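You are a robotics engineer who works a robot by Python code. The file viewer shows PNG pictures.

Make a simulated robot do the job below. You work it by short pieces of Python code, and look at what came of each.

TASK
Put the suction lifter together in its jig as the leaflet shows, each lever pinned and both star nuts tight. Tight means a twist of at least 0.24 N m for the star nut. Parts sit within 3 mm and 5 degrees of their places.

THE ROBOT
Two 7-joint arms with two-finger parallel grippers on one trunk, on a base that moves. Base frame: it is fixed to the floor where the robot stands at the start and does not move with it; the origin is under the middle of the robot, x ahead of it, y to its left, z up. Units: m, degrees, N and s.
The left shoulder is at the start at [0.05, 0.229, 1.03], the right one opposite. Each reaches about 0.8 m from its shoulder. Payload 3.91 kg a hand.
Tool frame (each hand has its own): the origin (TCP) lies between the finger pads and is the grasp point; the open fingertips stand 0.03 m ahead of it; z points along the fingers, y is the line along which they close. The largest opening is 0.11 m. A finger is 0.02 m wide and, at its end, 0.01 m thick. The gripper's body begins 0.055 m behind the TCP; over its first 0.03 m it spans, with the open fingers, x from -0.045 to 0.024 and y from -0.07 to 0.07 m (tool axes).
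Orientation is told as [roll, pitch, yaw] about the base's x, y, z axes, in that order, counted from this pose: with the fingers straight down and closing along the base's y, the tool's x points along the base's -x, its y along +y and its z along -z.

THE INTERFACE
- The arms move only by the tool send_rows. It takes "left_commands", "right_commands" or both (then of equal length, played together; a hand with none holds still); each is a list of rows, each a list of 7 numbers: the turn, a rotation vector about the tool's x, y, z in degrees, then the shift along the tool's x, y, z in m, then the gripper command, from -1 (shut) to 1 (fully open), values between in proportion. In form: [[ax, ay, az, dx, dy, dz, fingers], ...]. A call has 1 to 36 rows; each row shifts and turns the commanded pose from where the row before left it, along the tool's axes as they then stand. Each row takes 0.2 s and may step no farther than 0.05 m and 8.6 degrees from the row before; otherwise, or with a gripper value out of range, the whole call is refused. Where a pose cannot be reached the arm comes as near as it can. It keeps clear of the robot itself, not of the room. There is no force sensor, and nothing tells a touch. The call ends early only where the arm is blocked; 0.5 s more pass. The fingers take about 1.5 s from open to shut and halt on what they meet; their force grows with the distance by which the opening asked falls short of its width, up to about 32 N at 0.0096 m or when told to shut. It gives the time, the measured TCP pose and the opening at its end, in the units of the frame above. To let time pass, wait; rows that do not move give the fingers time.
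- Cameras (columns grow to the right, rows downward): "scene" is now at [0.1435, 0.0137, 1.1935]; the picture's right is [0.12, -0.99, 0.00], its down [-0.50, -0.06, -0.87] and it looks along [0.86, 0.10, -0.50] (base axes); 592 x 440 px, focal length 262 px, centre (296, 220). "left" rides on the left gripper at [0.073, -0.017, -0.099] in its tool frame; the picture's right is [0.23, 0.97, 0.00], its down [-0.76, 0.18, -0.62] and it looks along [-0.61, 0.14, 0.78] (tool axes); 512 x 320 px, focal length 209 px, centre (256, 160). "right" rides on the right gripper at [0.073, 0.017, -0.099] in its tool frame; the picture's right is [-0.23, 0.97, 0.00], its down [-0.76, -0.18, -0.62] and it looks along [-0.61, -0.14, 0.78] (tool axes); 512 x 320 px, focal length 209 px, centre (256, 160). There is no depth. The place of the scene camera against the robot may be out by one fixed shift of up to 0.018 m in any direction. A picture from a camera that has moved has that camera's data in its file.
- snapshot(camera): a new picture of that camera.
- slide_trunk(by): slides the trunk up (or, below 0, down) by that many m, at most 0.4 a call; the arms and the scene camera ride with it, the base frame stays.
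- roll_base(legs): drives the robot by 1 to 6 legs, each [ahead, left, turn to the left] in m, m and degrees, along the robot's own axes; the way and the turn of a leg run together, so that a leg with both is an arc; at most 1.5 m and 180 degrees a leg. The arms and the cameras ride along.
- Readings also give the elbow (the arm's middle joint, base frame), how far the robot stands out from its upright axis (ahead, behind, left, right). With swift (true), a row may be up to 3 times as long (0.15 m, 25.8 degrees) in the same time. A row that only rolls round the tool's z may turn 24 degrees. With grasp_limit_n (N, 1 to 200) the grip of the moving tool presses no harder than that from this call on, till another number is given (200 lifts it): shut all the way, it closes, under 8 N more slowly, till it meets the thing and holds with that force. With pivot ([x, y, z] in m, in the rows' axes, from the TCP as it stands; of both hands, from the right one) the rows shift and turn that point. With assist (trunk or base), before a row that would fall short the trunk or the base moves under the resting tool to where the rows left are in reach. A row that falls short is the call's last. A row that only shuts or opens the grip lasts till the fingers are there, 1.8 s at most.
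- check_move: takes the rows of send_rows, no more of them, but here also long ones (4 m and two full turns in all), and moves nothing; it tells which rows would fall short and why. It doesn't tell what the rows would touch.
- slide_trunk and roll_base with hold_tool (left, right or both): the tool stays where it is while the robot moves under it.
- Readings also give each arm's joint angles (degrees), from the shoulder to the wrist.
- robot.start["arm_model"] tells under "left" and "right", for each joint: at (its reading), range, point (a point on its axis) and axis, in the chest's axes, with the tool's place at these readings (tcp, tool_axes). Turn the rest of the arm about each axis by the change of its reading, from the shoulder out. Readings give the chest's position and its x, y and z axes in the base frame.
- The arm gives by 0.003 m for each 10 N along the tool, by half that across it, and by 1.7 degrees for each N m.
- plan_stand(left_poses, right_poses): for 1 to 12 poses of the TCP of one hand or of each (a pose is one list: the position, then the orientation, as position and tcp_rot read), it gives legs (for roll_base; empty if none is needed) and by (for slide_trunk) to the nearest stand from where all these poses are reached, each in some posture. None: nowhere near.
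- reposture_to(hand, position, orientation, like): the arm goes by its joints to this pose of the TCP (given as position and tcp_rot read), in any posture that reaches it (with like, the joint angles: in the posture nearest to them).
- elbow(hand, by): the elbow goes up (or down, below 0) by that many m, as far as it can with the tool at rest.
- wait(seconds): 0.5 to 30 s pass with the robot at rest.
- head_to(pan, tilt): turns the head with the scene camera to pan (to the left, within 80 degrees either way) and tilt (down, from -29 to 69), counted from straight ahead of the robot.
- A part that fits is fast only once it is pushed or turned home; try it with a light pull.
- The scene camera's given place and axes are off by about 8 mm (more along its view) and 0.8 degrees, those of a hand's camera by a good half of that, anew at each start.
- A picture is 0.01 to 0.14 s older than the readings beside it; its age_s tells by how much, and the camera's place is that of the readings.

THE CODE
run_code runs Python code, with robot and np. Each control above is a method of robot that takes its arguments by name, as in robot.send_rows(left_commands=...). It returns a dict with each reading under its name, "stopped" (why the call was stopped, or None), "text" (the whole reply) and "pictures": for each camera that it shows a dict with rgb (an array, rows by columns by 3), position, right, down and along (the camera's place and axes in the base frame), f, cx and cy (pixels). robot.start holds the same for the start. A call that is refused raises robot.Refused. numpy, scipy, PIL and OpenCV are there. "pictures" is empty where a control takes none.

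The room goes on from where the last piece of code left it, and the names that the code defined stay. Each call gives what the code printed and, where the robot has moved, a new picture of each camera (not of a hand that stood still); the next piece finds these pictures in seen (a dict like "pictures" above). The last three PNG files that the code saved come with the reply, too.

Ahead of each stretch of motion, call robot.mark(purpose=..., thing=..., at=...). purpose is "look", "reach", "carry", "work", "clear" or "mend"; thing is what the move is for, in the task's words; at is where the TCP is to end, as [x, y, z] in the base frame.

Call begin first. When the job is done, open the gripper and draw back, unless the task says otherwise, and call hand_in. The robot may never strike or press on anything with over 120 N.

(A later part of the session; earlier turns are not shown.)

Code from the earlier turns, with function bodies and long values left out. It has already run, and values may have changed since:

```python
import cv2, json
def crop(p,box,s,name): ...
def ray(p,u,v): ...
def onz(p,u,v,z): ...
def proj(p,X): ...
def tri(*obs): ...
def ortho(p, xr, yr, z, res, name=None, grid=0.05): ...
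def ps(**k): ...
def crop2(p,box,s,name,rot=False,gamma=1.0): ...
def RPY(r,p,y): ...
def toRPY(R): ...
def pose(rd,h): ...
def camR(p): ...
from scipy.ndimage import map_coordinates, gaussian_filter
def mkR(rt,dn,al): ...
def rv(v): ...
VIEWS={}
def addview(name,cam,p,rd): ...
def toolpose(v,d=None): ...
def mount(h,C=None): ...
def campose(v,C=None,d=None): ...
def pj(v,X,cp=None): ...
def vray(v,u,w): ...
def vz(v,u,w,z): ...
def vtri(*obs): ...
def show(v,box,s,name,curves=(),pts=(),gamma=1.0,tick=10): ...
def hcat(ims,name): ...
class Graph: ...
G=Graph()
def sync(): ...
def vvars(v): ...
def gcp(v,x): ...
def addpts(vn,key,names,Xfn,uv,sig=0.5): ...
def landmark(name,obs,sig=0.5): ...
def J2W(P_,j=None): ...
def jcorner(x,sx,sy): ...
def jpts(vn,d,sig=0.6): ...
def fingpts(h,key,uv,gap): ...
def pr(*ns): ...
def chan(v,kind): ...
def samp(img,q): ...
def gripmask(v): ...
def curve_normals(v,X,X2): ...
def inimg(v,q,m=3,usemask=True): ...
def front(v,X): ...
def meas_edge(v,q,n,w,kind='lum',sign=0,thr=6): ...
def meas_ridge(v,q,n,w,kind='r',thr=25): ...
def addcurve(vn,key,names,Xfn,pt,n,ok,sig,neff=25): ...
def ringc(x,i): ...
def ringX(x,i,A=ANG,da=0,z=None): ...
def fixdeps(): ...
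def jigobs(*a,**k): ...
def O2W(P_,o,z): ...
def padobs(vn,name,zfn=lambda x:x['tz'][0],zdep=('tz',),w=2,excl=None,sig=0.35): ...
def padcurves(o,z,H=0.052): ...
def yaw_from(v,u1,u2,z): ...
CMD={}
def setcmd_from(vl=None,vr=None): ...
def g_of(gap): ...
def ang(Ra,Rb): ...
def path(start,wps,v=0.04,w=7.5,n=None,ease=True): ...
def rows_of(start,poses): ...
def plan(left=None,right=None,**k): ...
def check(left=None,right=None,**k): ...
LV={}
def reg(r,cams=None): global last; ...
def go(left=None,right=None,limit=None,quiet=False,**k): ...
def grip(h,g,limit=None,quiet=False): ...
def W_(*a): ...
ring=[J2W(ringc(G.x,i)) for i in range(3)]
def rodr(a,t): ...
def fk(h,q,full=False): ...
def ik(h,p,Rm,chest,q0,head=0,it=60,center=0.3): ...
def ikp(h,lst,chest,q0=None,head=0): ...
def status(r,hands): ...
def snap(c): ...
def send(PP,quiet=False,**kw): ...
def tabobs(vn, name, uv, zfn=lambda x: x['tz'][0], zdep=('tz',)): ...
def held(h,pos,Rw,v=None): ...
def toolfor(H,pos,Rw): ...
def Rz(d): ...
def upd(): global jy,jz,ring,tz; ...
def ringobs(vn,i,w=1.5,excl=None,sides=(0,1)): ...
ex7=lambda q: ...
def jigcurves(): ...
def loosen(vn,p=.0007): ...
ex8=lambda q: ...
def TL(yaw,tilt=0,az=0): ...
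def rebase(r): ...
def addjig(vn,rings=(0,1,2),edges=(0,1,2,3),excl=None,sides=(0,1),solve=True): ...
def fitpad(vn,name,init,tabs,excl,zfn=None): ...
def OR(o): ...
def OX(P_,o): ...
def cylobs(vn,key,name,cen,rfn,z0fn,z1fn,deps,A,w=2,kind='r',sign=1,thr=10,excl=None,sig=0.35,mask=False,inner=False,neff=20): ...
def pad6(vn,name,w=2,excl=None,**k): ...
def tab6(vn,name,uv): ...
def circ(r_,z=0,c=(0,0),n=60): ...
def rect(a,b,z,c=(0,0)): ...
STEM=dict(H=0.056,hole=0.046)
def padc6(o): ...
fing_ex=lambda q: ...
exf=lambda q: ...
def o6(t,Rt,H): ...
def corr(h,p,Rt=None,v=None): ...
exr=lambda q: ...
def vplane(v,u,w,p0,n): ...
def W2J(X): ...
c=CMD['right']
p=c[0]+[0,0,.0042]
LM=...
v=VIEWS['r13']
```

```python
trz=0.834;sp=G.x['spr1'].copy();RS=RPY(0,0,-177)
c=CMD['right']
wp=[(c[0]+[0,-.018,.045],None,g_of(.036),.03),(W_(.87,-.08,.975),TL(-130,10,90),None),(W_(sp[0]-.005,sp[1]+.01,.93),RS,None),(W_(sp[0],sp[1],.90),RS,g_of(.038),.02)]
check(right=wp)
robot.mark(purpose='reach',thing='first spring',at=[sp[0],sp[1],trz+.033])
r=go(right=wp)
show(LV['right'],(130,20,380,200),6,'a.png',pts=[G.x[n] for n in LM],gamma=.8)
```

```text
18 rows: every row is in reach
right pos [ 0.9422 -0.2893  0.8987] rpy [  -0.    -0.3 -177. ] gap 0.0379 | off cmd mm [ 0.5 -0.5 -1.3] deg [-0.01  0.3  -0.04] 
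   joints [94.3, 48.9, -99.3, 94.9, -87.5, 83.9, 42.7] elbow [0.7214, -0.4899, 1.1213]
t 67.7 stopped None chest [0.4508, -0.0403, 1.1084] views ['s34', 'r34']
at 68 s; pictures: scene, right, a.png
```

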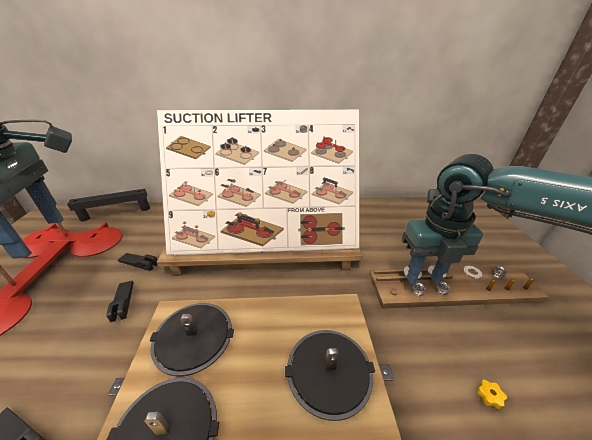

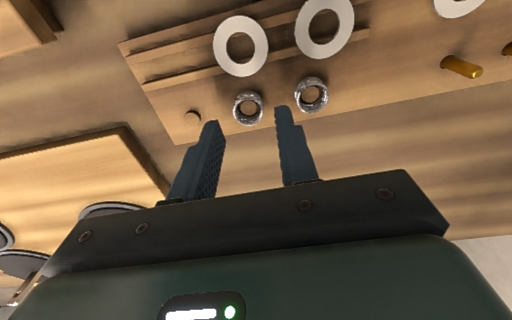

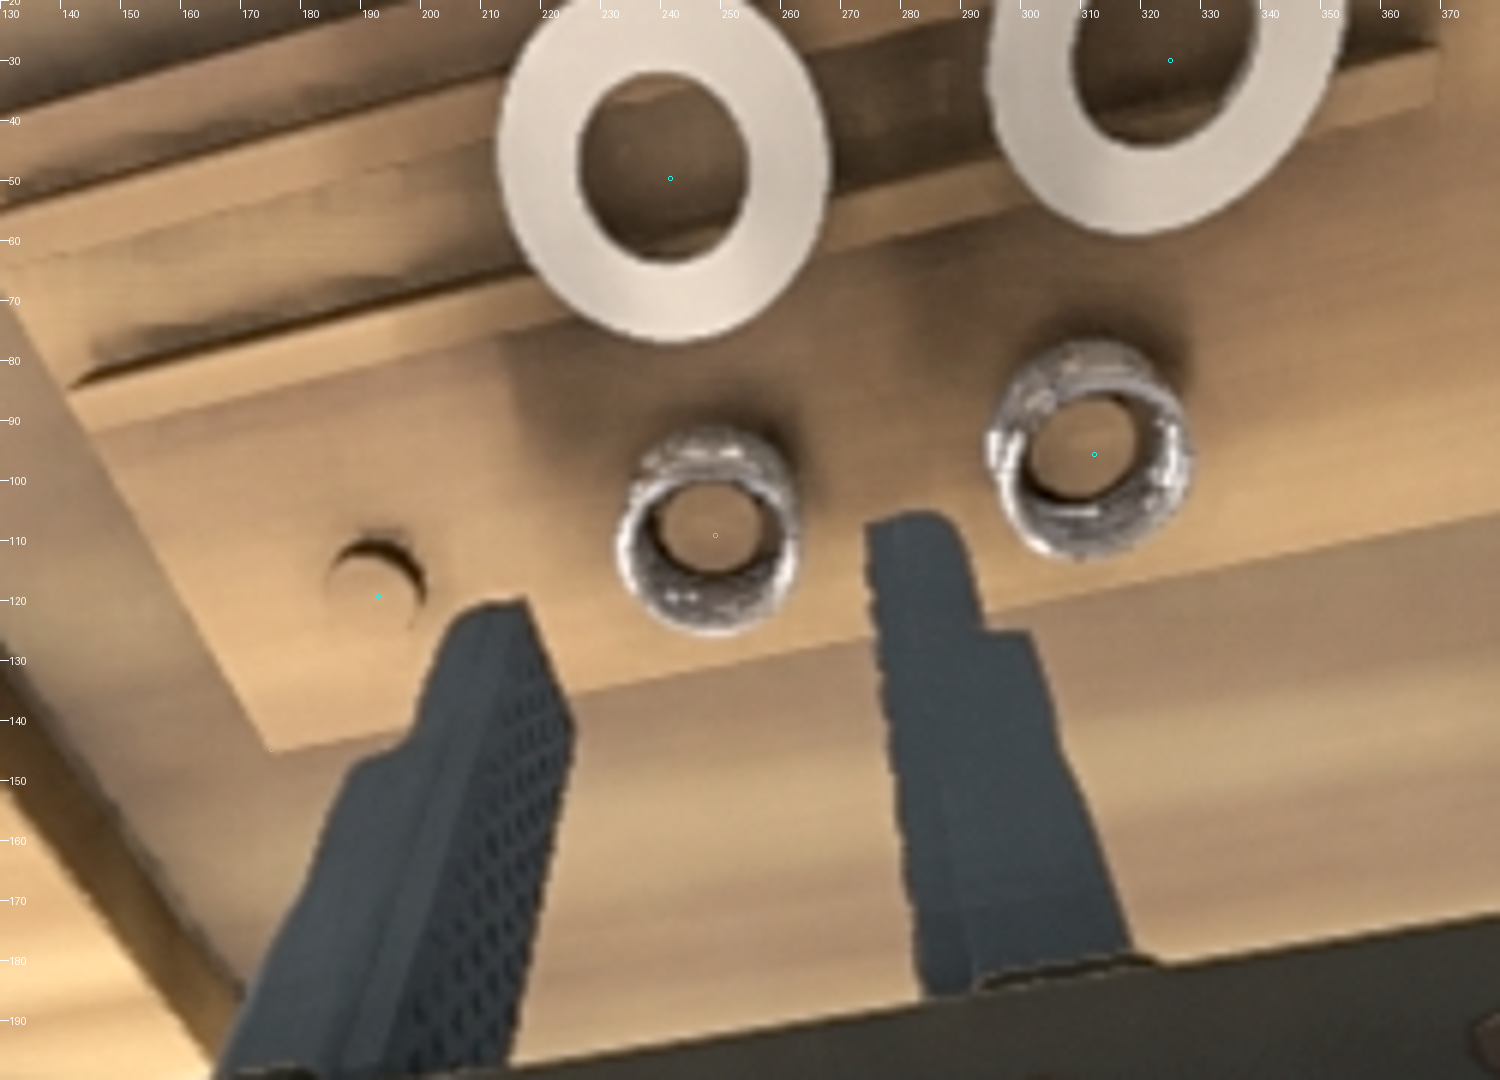

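```python
loosen('r34',.0006)
AA=np.radians(np.arange(0,360,6.))
G.var('washd',[.019,.0095,.003],[.002,.002,.0007]);G.var('sprd',[.0125,.017],[.002,.003]);G.var('trz',[.834],.003)
for i in(1,2,3):
    G.var('W%d'%i,[*G.x['wash%d'%i]-[0,0,.002],0,0,0],[.005,.005,.005,.005,.005,1e-4])
    G.var('S%d'%i,[*G.x['spr%d'%i][:2],.834,0,0,0],[.005,.005,.005,.005,.005,1e-4])
    G.add('S%dz'%i,['S%d'%i,'trz'],lambda x,i=i:np.array([(x['S%d'%i][2]-x['trz'][0])/.0001]))
G.add('W3z',['W3','trz'],lambda x:np.array([(x['W3'][2]-x['trz'][0])/.0001]))
G.add('trz1',['trFL','trFR','trz'],lambda x:np.array([x['trFL'][2]-x['trz'][0],x['trFR'][2]-x['trz'][0]])/.0002)
for k in list(G.F):
    if isinstance(k,tuple) and k[1][:4] in('wash',): G.F.pop(k)
landmark('trFL',{'r34':(175.2,145.2)})
def washobs(vn,name,w=2,excl=None,inner=True):
    cylobs(vn,name+'o',name,[0,0,0],lambda x:x['washd'][0],lambda x:0,lambda x:x['washd'][2],['washd'],AA,w,'b',-1,10,excl,0.3,neff=12)
    if inner: cylobs(vn,name+'i',name,[0,0,0],lambda x:x['washd'][1],lambda x:0,lambda x:x['washd'][2],['washd'],AA,w,'b',-1,10,excl,0.3,inner=True,neff=12)
def sprobs(vn,name,w=2,excl=None):
    cylobs(vn,name+'o',name,[0,0,0],lambda x:x['sprd'][0],lambda x:0.001,lambda x:x['sprd'][1]-.001,['sprd'],AA,w,'rb',1,7,excl,0.5,neff=12)
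for it in range(3):
    for n in('W1','W2','W3'):
        washobs('r34',n,4 if it==0 else 1.5)
        for vn in('r13','s13','r1','s1'): washobs(vn,n,1.5,inner=False)
    for n in('S1','S2'):
        sprobs('r34',n,2.5 if it==0 else 1.5)
        for vn in('r13','s13','s1'): sprobs(vn,n,1.5)
    for vn in('s13','s1'): sprobs(vn,'S3',1.5)
    G.solve()
upd();pr('washd','sprd','trz','W1','W2','W3','S1','S2','S3','v_r34','right');G.report('r34')
def washc(o): d=G.x['washd'];return [(OX(circ(d[0],d[2]),o),0),(OX(circ(d[1],d[2]),o),0)]
def sprc(o): d=G.x['sprd'];return [(OX(circ(d[0],d[1]),o),1),(OX(circ(d[0],0),o),2)]
show('r34',(200,0,512,140),5,'a.png',sum([washc(G.x[n]) for n in('W1','W2','W3')]+[sprc(G.x[n]) for n in('S1','S2')],[]),gamma=.8)
```

```text
washd [0.0181 0.0096 0.001 ] +- [0.0001 0.     0.0002]
sprd [0.012  0.0152] +- [0.0001 0.0004]
trz [0.8345] +- [0.0005]
W1 [ 0.986  -0.2927  0.8445 -0.001  -0.0013  0.    ] +- [0.0004 0.0003 0.0005 0.0047 0.0046 0.0001]
W2 [ 0.9884 -0.3467  0.8446  0.0005 -0.0008 -0.    ] +- [0.0004 0.0003 0.0005 0.0046 0.0046 0.0001]
W3 [ 0.996  -0.4318  0.8365  0.0023 -0.0005 -0.    ] +- [0.0004 0.0004 0.0005 0.0046 0.0046 0.0001]
S1 [ 0.9416 -0.2889  0.8345 -0.0003 -0.0004  0.    ] +- [0.0004 0.0003 0.0005 0.005  0.005  0.0001]
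S2 [ 0.944  -0.3387  0.8344 -0.     -0.0006 -0.    ] +- [0.0004 0.0003 0.0005 0.005  0.005  0.0001]
S3 [ 0.9903 -0.4843  0.8345  0.0004  0.0002 -0.    ] +- [0.0006 0.0006 0.0005 0.005  0.005  0.0001]
v_r34 [-0.0001 -0.0007  0.0006 -0.0001 -0.      0.0002] +- [0.0004 0.0003 0.0003 0.0011 0.0012 0.0011]
right [-0.0022  0.0056 -0.0013 -0.0081 -0.0056 -0.003 ] +- [0.0002 0.0002 0.0004 0.0007 0.0005 0.0006]
('r34', 'trFL') 2 rms 0.69 med -0.06
('r34', 'W1o') 60 rms 0.18 med 0.01
('r34', 'W1i') 60 rms 0.21 med 0.00
('r34', 'W2o') 44 rms 0.31 med 0.22
('r34', 'W2i') 60 rms 0.37 med 0.01
('r34', 'W3o') 18 rms 0.67 med -0.10
('r34', 'S1o') 35 rms 0.30 med -0.16
('r34', 'S2o') 43 rms 0.23 med -0.01
at 68 s; pictures: a.png
```

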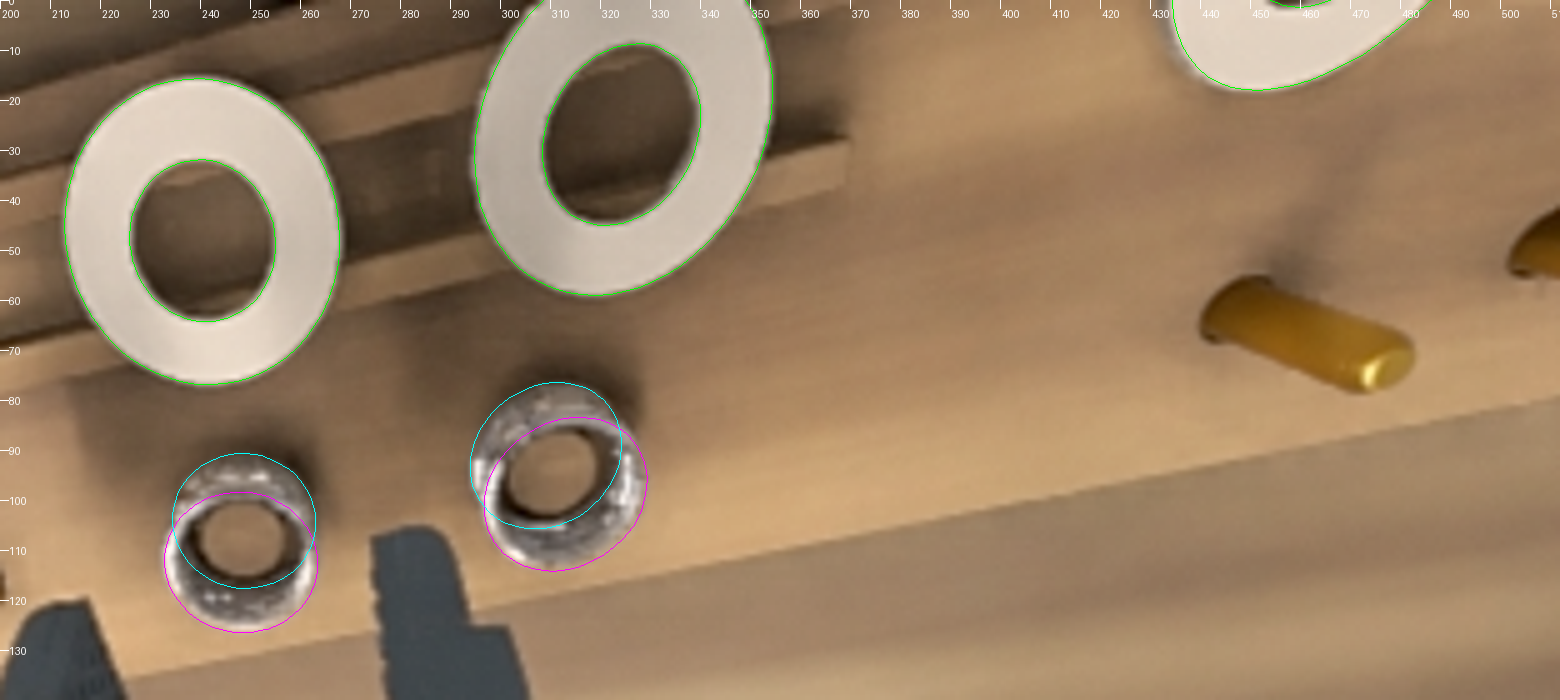

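```python
trz=G.x['trz'][0];S=G.x['S1'].copy()
p,Rt=corr('right',[S[0],S[1],trz+.033],RS)
go(right=[(p,Rt,g_of(.036))],v=0.02,quiet=True)
r=grip('right',-1,limit=15);vg=LV['right']
HS=held('right',S[:3],np.eye(3));print(HS[0])
show(vg,(190,70,310,190),10,'a.png',sprc(S),gamma=.7)
```

```text
right pos [ 0.9402 -0.2892  0.867 ] rpy [   0.1    0.2 -177. ] gap 0.0238 | off cmd mm [-1.  -1.5 -1.1] deg [-0.07  0.07 -0.06] 
   joints [91.0, 48.6, -100.4, 95.0, -90.4, 80.2, 43.4] elbow [0.7217, -0.4908, 1.1074]
t 70.1 stopped None chest [0.4508, -0.0403, 1.1084] views ['s36', 'r36']
[ 0.0013 -0.0002  0.0326]
at 70 s; pictures: scene, right, a.png
```

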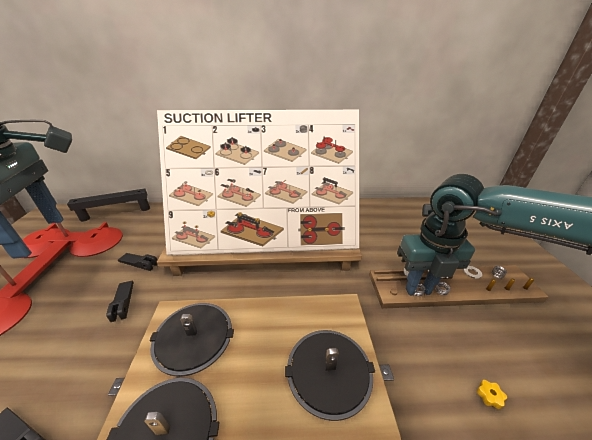

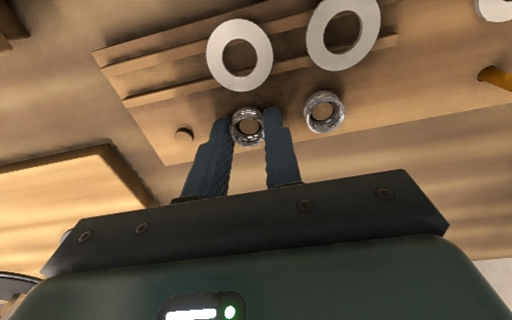

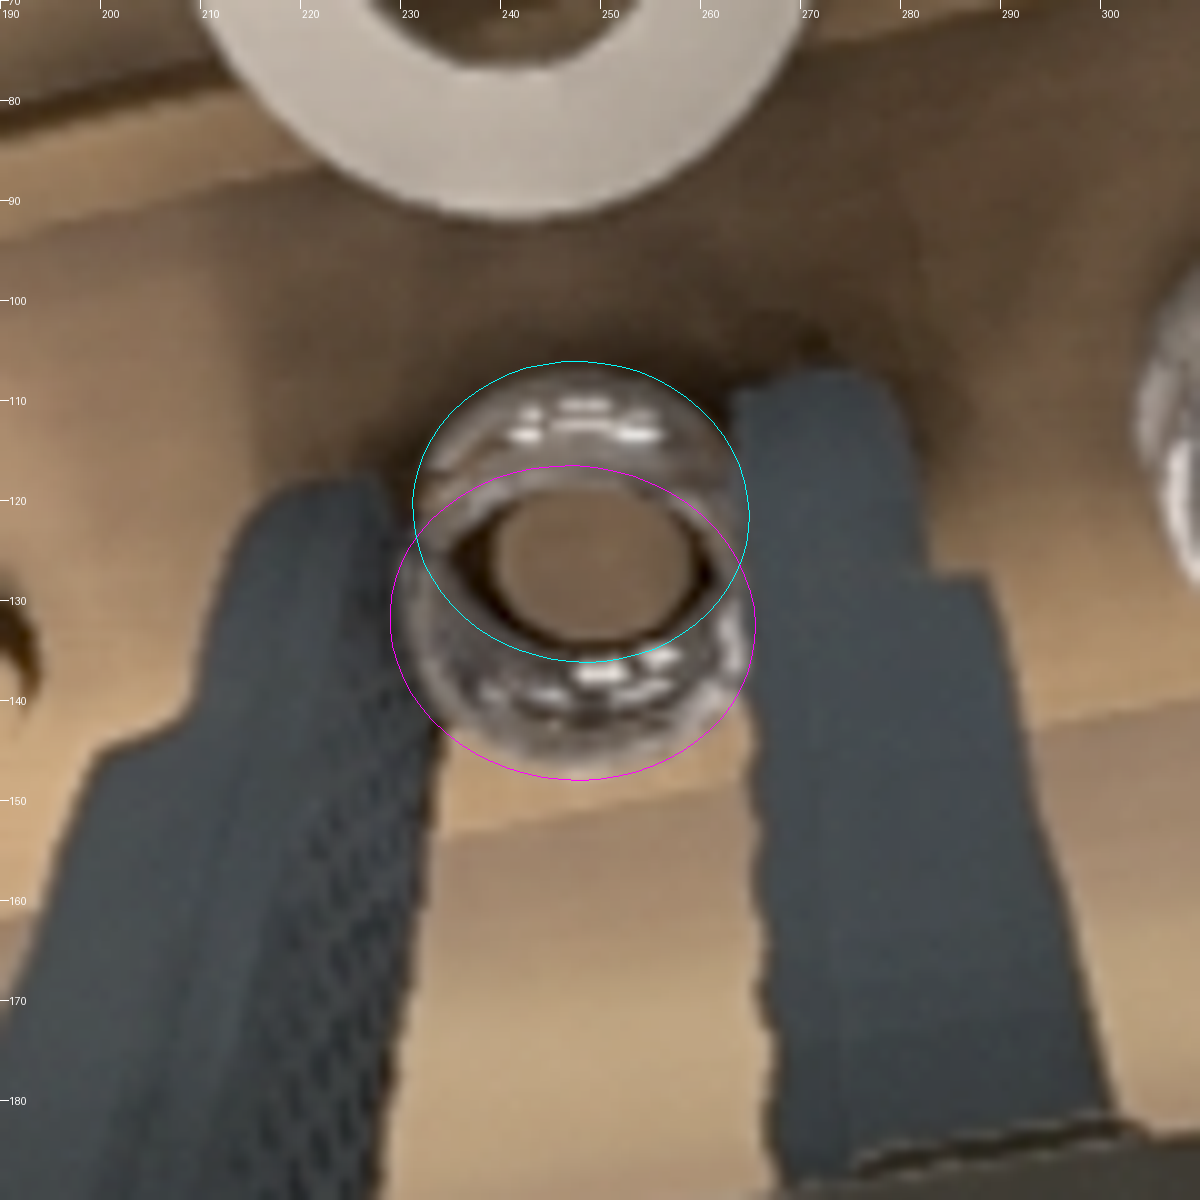

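```python
loosen('r36',.0006)
for it in range(2):
    for n in('W1','W2'): washobs('r36',n,2)
    sprobs('r36','S2',2);G.solve()
upd();HS=held('right',G.x['S1'][:3],np.eye(3),vg);print(HS[0],toolpose(vg)[0]);HS[0][1]=0
STEM.update(H=.057,hole=.0438)
def stemc(i,zs=(.008,.052,.057)):
    c=ringc(G.x,i);return [(J2W(rect(.004,.008 if z<.056 else .004,z,c[:2])),3) for z in zs]
p,Rt=toolfor(HS,ring[1]+[0,0,.057+.008],np.eye(3));print(p)
c=CMD['right']
wp=[(c[0]+[0,0,.03],None,None,.015),(W_(.915,-.22,.955),None,None),(p+[.003,-.04,.02],Rt,None),(p,Rt,None,.02)]
check(right=wp)
robot.mark(purpose='carry',thing='first spring',at=list(ring[1]+[0,0,.042]))
r=go(right=wp);v=LV['right']
show(v,(150,20,350,190),7,'a.png',sprc(o6(*toolpose(v),HS))+stemc(1)+jigcurves(),gamma=.7)
```

```text
[0.0005 0.0006 0.0333] [ 0.9409 -0.2885  0.8677]
[0.8421 0.137  0.9342]
17 rows: every row is in reach
right pos [0.8418 0.1358 0.9345] rpy [  -0.1   -0.1 -176.9] gap 0.0231 | off cmd mm [-0.4 -1.2  0.4] deg [0.14 0.38 0.09] 
   joints [97.9, -17.0, -95.2, 67.3, -80.1, 86.0, 80.6] elbow [0.7859, -0.1598, 1.143]
t 74.0 stopped None chest [0.4508, -0.0409, 1.1046] views ['s37', 'r37']
at 74 s; pictures: scene, right, a.png
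```

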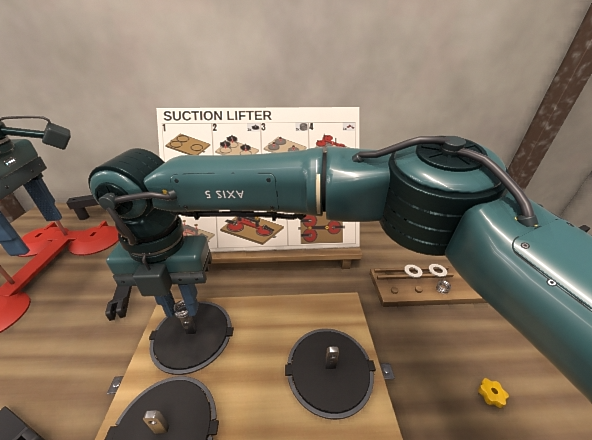

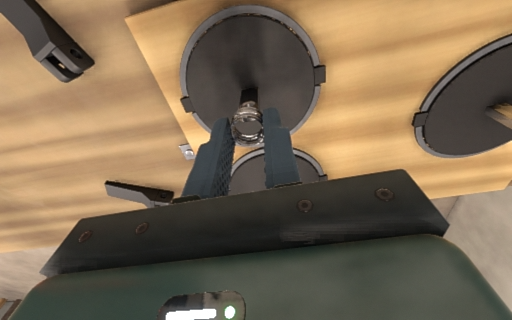

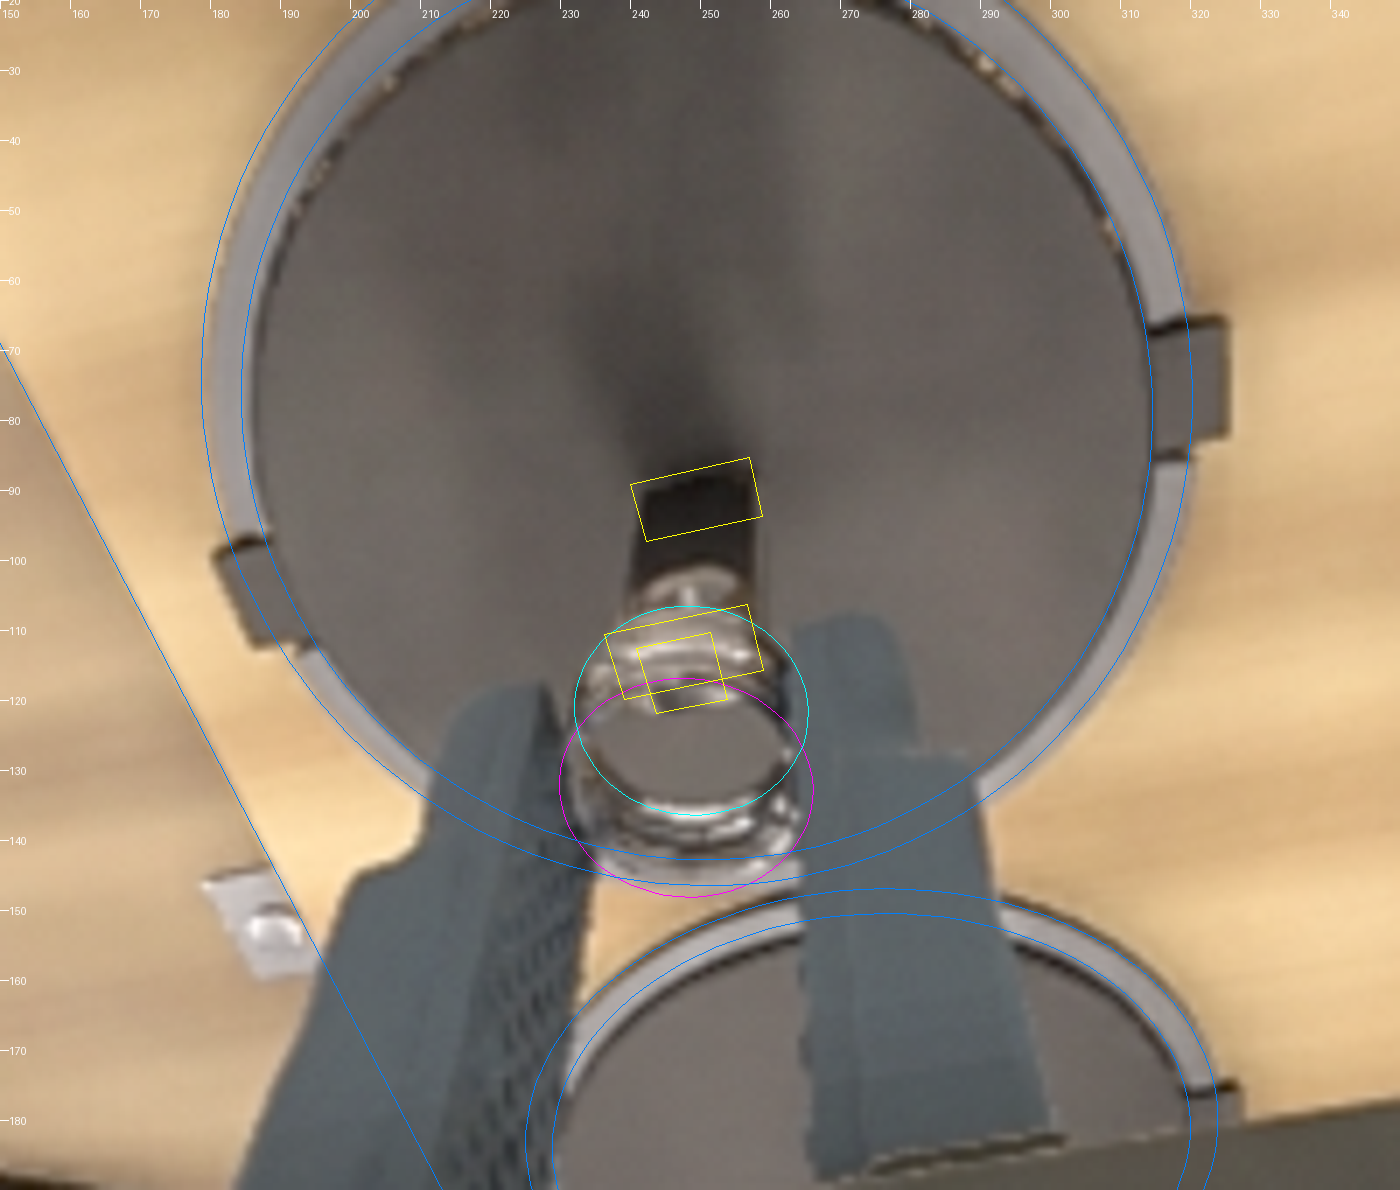

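```python
def boxpts(x,y,z): return np.array([[a,b,c] for a in x for b in y for c in z])
def gripmask(v):
    if 'gm2' not in v:
        H,W=v['rgb'].shape[:2]
        a=gaussian_filter(v['rgb'].astype(float),(0.7,0.7,0))
        if v['cam']=='scene':
            m=((a[...,1]-a[...,0])>4).astype(np.uint8);m=cv2.morphologyEx(m,cv2.MORPH_OPEN,np.ones((2,2),np.uint8));m=cv2.dilate(m,np.ones((9,9),np.uint8))
        else:
            m=np.zeros((H,W),np.uint8);g=v['gap']/2
            for s_ in(1,-1):
                for B in(boxpts((-.0105,.0105),(s_*g,s_*(g+.0115)),(.0305,.012)),boxpts((-.011,.012),(s_*g,s_*(g+.018)),(.014,-.045))):
                    cv2.fillConvexPoly(m,cv2.convexHull(pj(v,B,mount(v['cam'])).round().astype(np.int32)),1)
            poly=[(78,212),(405,166),(445,170),(452,232),(512,300),(512,320),(0,320),(38,272)] if v['cam']=='right' else [(50,168),(72,180),(422,228),(466,296),(490,320),(0,320),(0,222)]
            cv2.fillPoly(m,[np.array(poly,np.int32)],1);m=cv2.dilate(m,np.ones((7,7),np.uint8))
        v['gm2']=m>0
    return v['gm2']
def locate(vn,rings=(0,1,2),edges=(0,1,2,3),excl=None,glob=False):
    v=VIEWS[vn]
    if v['cam']!='scene': loosen(vn,.0007)
    for it in range(3):
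        for i in rings: ringobs(vn,i,3 if it==0 else 1.5,excl,(1,))
        jigobs(vn,rings=(),edges=edges,w=2.5 if it==0 else 1.3,excl=excl)
        G.solve(free=['v_'+vn])
    if glob: G.solve();upd()
    rs=np.concatenate([fn(G.x) for k,(ns,fn) in G.F.items() if k[0]==vn])
    t,Rt=toolpose(v);print(vn,'n',len(rs),'mad %.2f'%np.median(abs(rs)),'d',(v['d'][:3]*1000).round(1),'sd',(G.sd['v_'+vn][:3]*1000).round(1),'pose',t,('off cmd',((t-v['cmd'][0])*1000).round(1)) if 'cmd' in v else '')
locate('r37',glob=True)
oo=o6(*toolpose(v),HS);print((oo[:3]-ring[1])*1000)
show(v,(210,75,290,155),14,'a.png',sprc(oo)+stemc(1),gamma=.7)
```

```text
r37 n 133 mad 0.22 d [ 0.6  1.  -0.9] sd [0.3 0.2 0.2] pose [0.8424 0.1367 0.9336] ('off cmd', array([ 0.2, -0.2, -0.6]))
[ 0.0347 -0.1386 64.3582]
at 74 s; pictures: a.png
```

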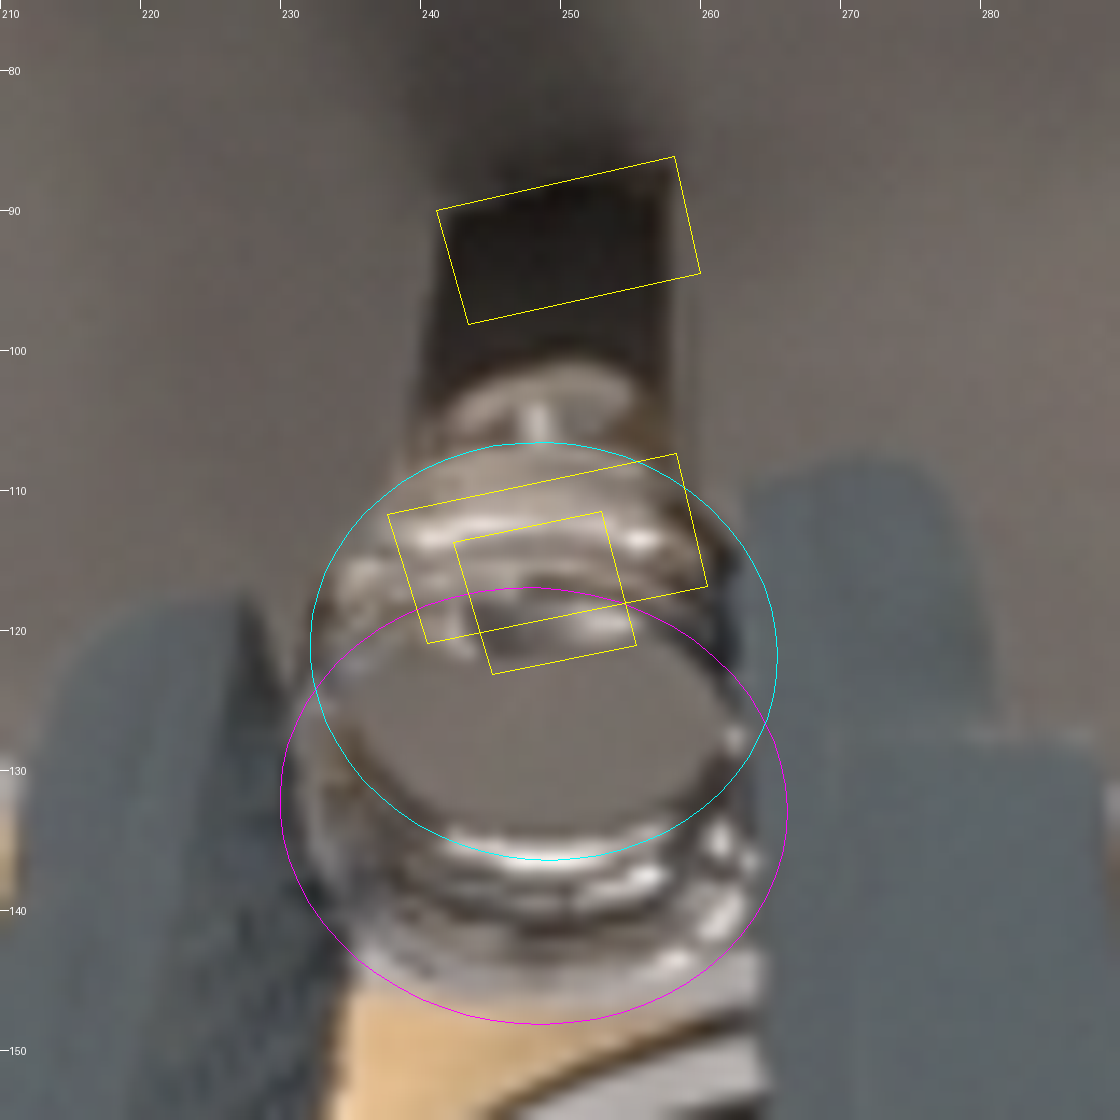

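```python
c=CMD['right']
r=go(right=[(c[0]+[-.0003,0,-.022],None,None,.008)]);v=LV['right']
show(v,(200,75,300,175),11,'a.png',sprc(o6(*toolpose(v),HS)),gamma=.7)
```

```text
right pos [0.8424 0.1358 0.912 ] rpy [  -0.1   -0.1 -177. ] gap 0.0231 | off cmd mm [ 0.5 -1.2 -0.1] deg [0.15 0.3  0.04] 
   joints [95.8, -17.1, -97.1, 67.5, -81.4, 84.0, 80.8] elbow [0.7933, -0.1589, 1.1296]
t 75.4 stopped None chest [0.4508, -0.0409, 1.1046] views ['s38', 'r38']
at 75 s; pictures: scene, right, a.png
```

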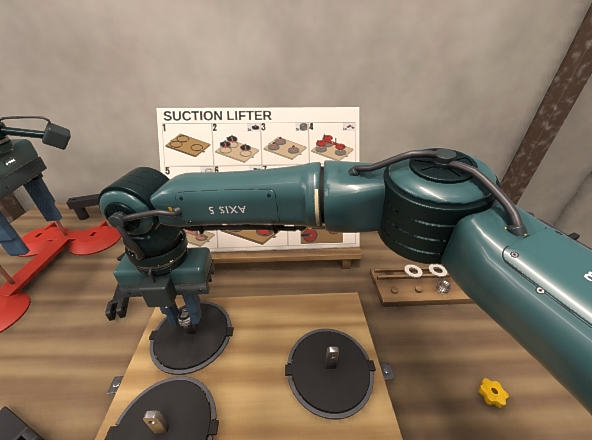

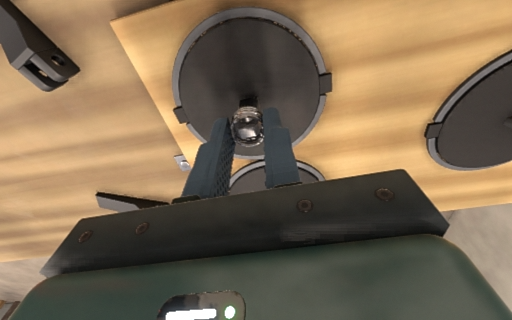

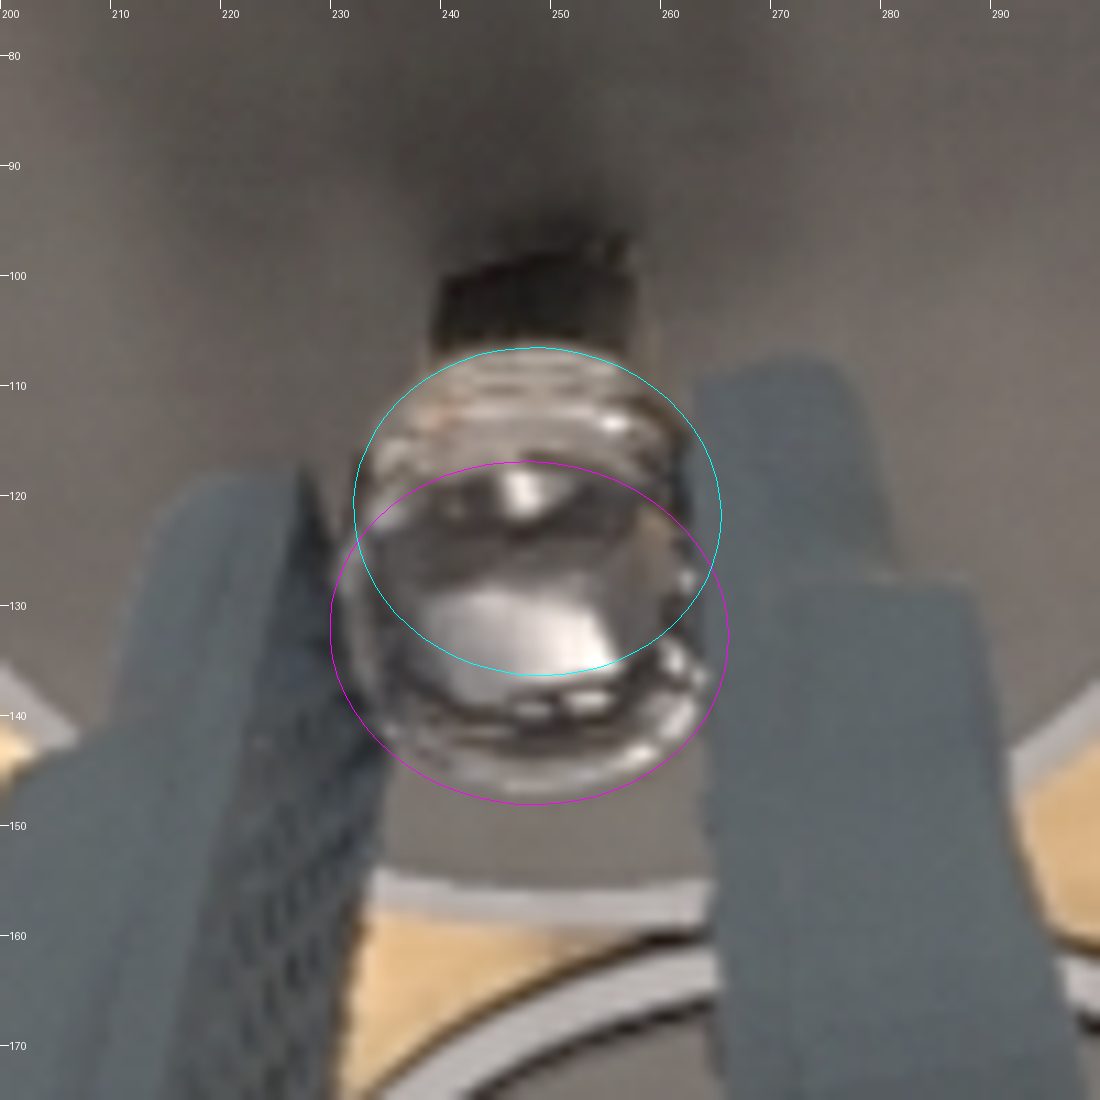

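```python
c=CMD['right']
go(right=[(c[0]+[0,0,-.0328],None,None,.012)])
vd=LV['right']
robot.mark(purpose='clear',thing='first spring',at=list(ring[1]+[0,0,.11]))
grip('right',g_of(.036),quiet=True)
S=G.x['S2'].copy();c=CMD['right']
robot.mark(purpose='reach',thing='second spring',at=[S[0],S[1],trz+.033])
wp=[(c[0]+[0,0,.06],None,None,.03),(c[0]+[.008,-.05,.078],None,None),(W_(.925,-.29,.945),RS,None),(W_(S[0],S[1],.895),RS,None,.025)]
r=go(right=wp)
hcat([show(vd,(200,75,300,175),7,None,gamma=.7),show(LV['right'],(200,60,300,160),7,None,sprc(S),gamma=.7)],'a.png')
show(LV['scene'],(140,290,245,385),8,'b.png',gamma=.7)
```

```text
right pos [0.8419 0.1371 0.8815] rpy [  -0.1   -0.1 -177. ] gap 0.0231 | off cmd mm [0.1 0.1 2.1] deg [0.13 0.33 0.01] 
   joints [92.7, -17.5, -99.7, 67.0, -83.3, 81.3, 80.8] elbow [0.7918, -0.1602, 1.1145]
t 76.6 stopped None chest [0.4504, -0.0411, 1.1048] views ['s39', 'r39']
right pos [ 0.9437 -0.3392  0.8936] rpy [  -0.1   -0.2 -177. ] gap 0.0362 | off cmd mm [-0.3 -0.4 -1.4] deg [ 0.12  0.19 -0.01] 
   joints [94.6, 54.5, -100.3, 93.3, -87.6, 83.4, 35.5] elbow [0.6944, -0.5114, 1.1201]
t 81.3 stopped None chest [0.4504, -0.0406, 1.1061] views ['s41', 'r41']
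at 81 s; pictures: scene, right, a.png, b.png
```

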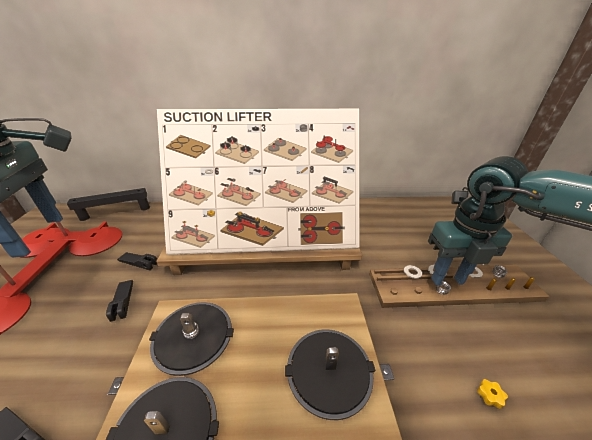

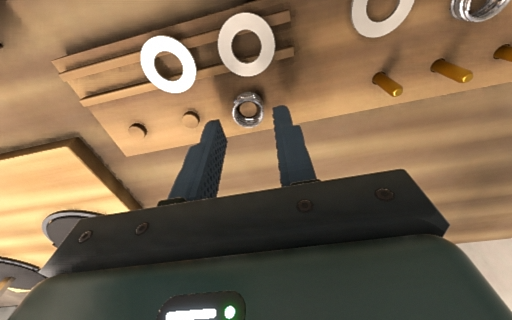

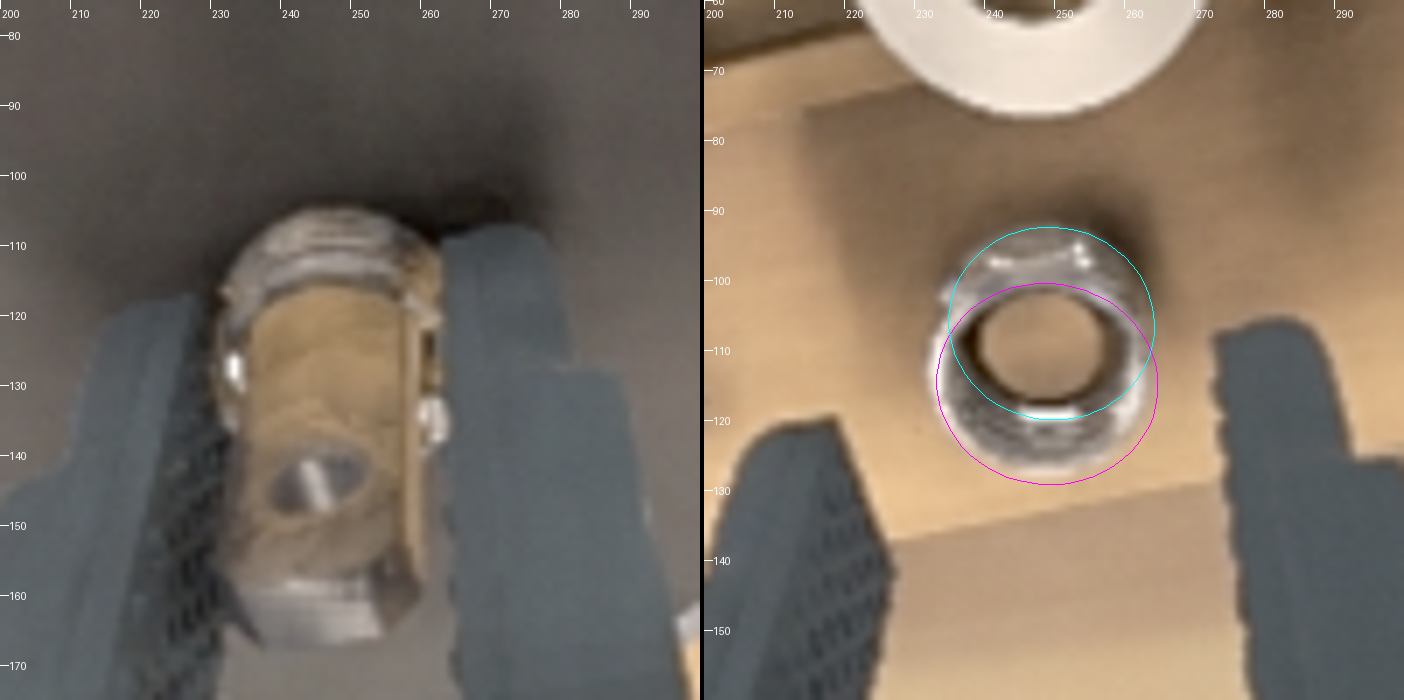

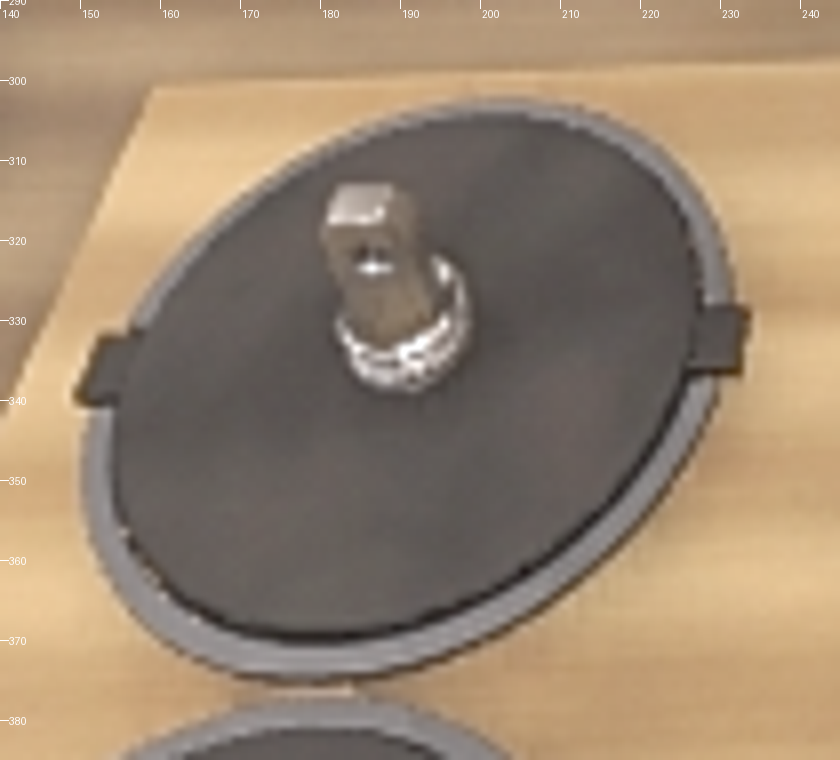

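```python
def trayloc(vn,Ws=('W1','W2','W3'),Ss=(),glob=True):
    loosen(vn,.0007)
    for it in range(2):
        for n in Ws: washobs(vn,n,3 if it==0 else 1.5,lambda q:~inimg(VIEWS[vn],q))
        for n in Ss: sprobs(vn,n,2.5 if it==0 else 1.5,lambda q:~inimg(VIEWS[vn],q))
        G.solve(free=['v_'+vn] if it==0 or not glob else None)
    upd();v=VIEWS[vn];t=toolpose(v)[0];print(vn,t,'off cmd',((t-v['cmd'][0])*1000).round(1))
trayloc('r41',Ss=('S2','S3'));pr('S2','S3','trz');trz=G.x['trz'][0]
S=G.x['S2'].copy()
go(right=[(W_(S[0],S[1],trz+.033),RS,g_of(.036))],v=0.02,quiet=True)
r=grip('right',-1,limit=25);vg=LV['right'];trayloc(vg['name'],glob=False)
HS=held('right',S[:3],np.eye(3));print(HS[0]);HS[0][1]=0
p,Rt=toolfor(HS,ring[0]+[0,0,.057+.009],np.eye(3));print(p)
c=CMD['right']
wp=[(c[0]+[0,0,.03],None,None,.015),(W_(.89,-.22,.96),None,None),(p+[.015,-.04,.022],Rt,None),(p,Rt,None,.02)]
check(right=wp+[(p-[0,0,.055],None,None)])
```

```text
r41 [ 0.9433 -0.34    0.8941] off cmd [-0.7 -1.2 -0.9]
S2 [ 0.9439 -0.3388  0.8345  0.0002 -0.0013  0.    ] +- [0.0003 0.0003 0.0005 0.0049 0.005  0.0001]
S3 [ 0.9901 -0.4841  0.8345  0.0006  0.0005 -0.    ] +- [0.0004 0.0004 0.0005 0.005  0.0049 0.0001]
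trz [0.8345] +- [0.0005]
right pos [ 0.9434 -0.3397  0.867 ] rpy [  -0.2   -0.1 -177. ] gap 0.0239 | off cmd mm [-0.5 -0.9 -0.6] deg [0.17 0.06 0.03] 
   joints [91.6, 54.1, -101.1, 92.7, -89.4, 80.2, 35.5] elbow [0.6997, -0.5076, 1.1087]
t 83.4 stopped None chest [0.4504, -0.0406, 1.1061] views ['s43', 'r43']
r43 [ 0.9434 -0.3397  0.8669] off cmd [-0.5 -0.9 -0.6]
[ 0.0006 -0.0008  0.0324]
[0.708  0.1302 0.9343]
20 rows: every row is in reach
at 83 s; pictures: scene, right
```

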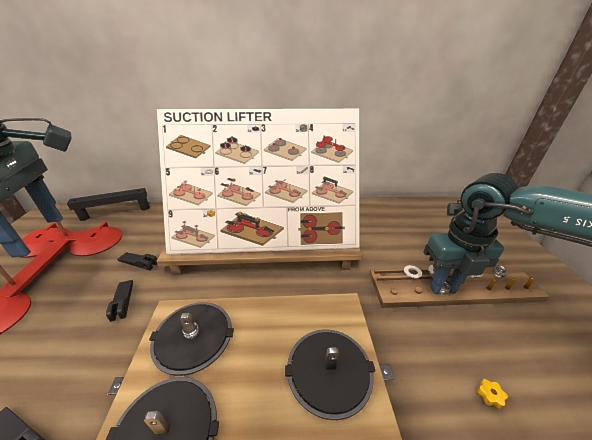

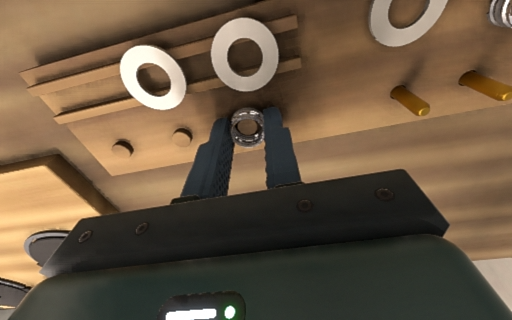

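```python
robot.mark(purpose='carry',thing='second spring',at=list(ring[0]+[0,0,.042]))
r=go(right=wp);v=LV['right'];locate(v['name'],glob=True)
oo=o6(*toolpose(v),HS);print((oo[:3]-ring[0])*1000)
hcat([show(vg,(210,75,290,155),9,None,sprc(o6(*toolpose(vg),HS)),gamma=.7),show(v,(210,75,290,155),9,None,sprc(oo)+stemc(0),gamma=.7)],'a.png')
```

```text
right pos [0.7072 0.1299 0.9355] rpy [  -0.1   -0.1 -177. ] gap 0.0239 | off cmd mm [-0.8 -0.3  1.2] deg [0.03 0.08 0.02] 
   joints [101.9, -17.2, -93.6, 92.8, -78.8, 82.4, 105.9] elbow [0.7854, -0.1603, 1.1616]
t 87.6 stopped None chest [0.4521, -0.0398, 1.1023] views ['s44', 'r44']
r44 n 90 mad 0.24 d [ 0.   0.2 -0.4] sd [0.3 0.2 0.2] pose [0.7072 0.13   0.9351] ('off cmd', array([-0.8, -0.2,  0.8]))
[-0.8089 -0.1907 66.7558]
at 88 s; pictures: scene, right, a.png
```

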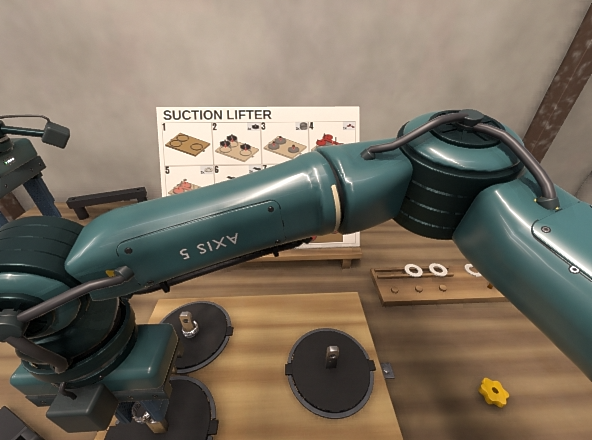

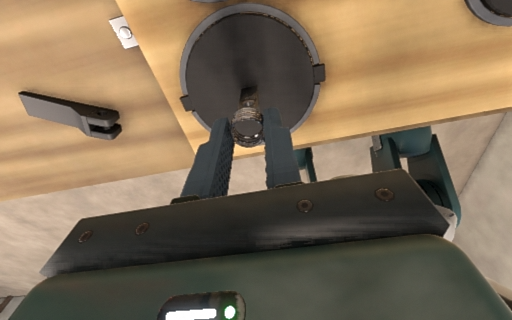

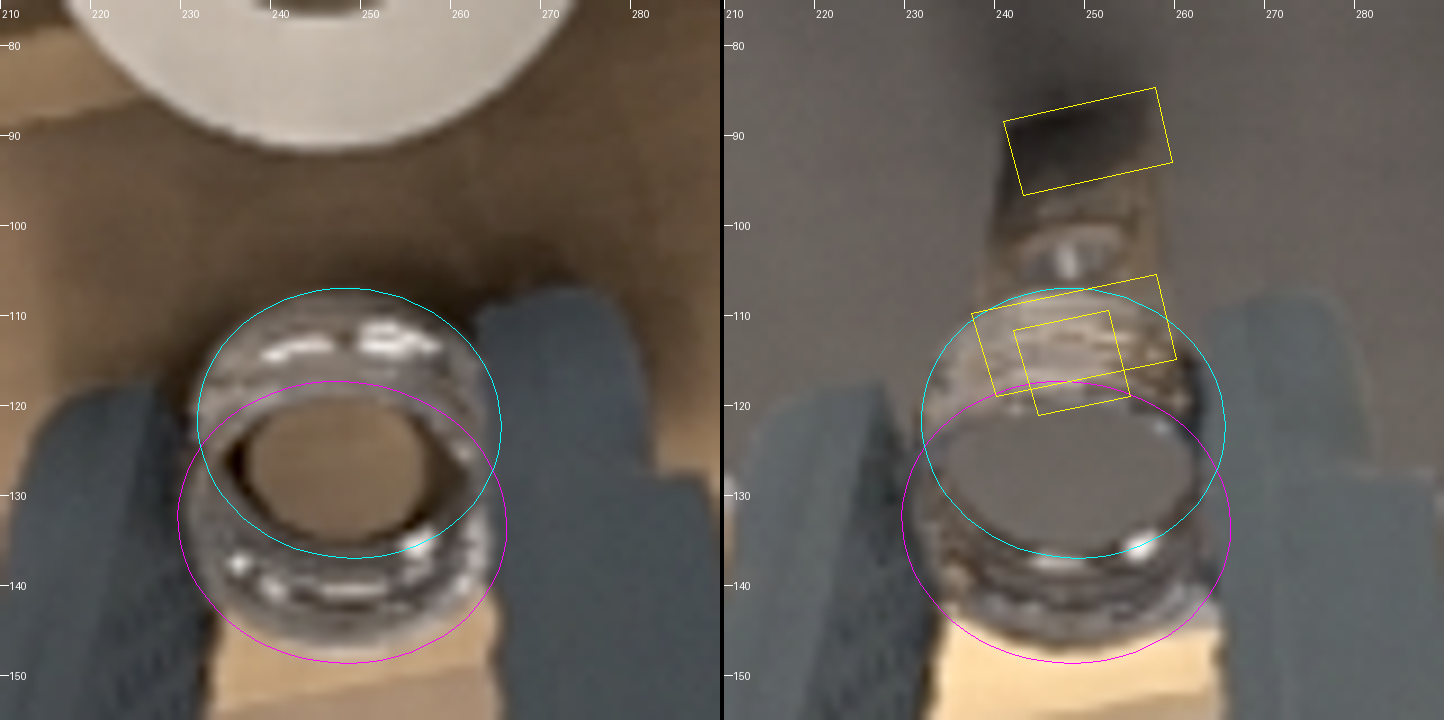

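```python
c=CMD['right']
go(right=[(c[0]+[.0005,.0003,-.004],None,None,.006),(c[0]+[.0005,.0003,-.022],None,None,.008),(c[0]+[.0005,.0003,-.0555],None,None,.012)])
vd=LV['right']
show(vd,(200,75,300,175),7,'a.png',sprc(o6(*toolpose(vd),HS)),gamma=.7)
```

```text
right pos [0.7082 0.1296 0.8788] rpy [  -0.1   -0.1 -177. ] gap 0.0239 | off cmd mm [-0.2 -0.9  0. ] deg [ 0.01  0.07 -0.01] 
   joints [97.0, -18.4, -100.5, 92.4, -83.7, 77.0, 106.5] elbow [0.7867, -0.1558, 1.1358]
t 89.7 stopped None chest [0.4521, -0.0399, 1.1023] views ['s45', 'r45']
at 90 s; pictures: scene, right, a.png
```

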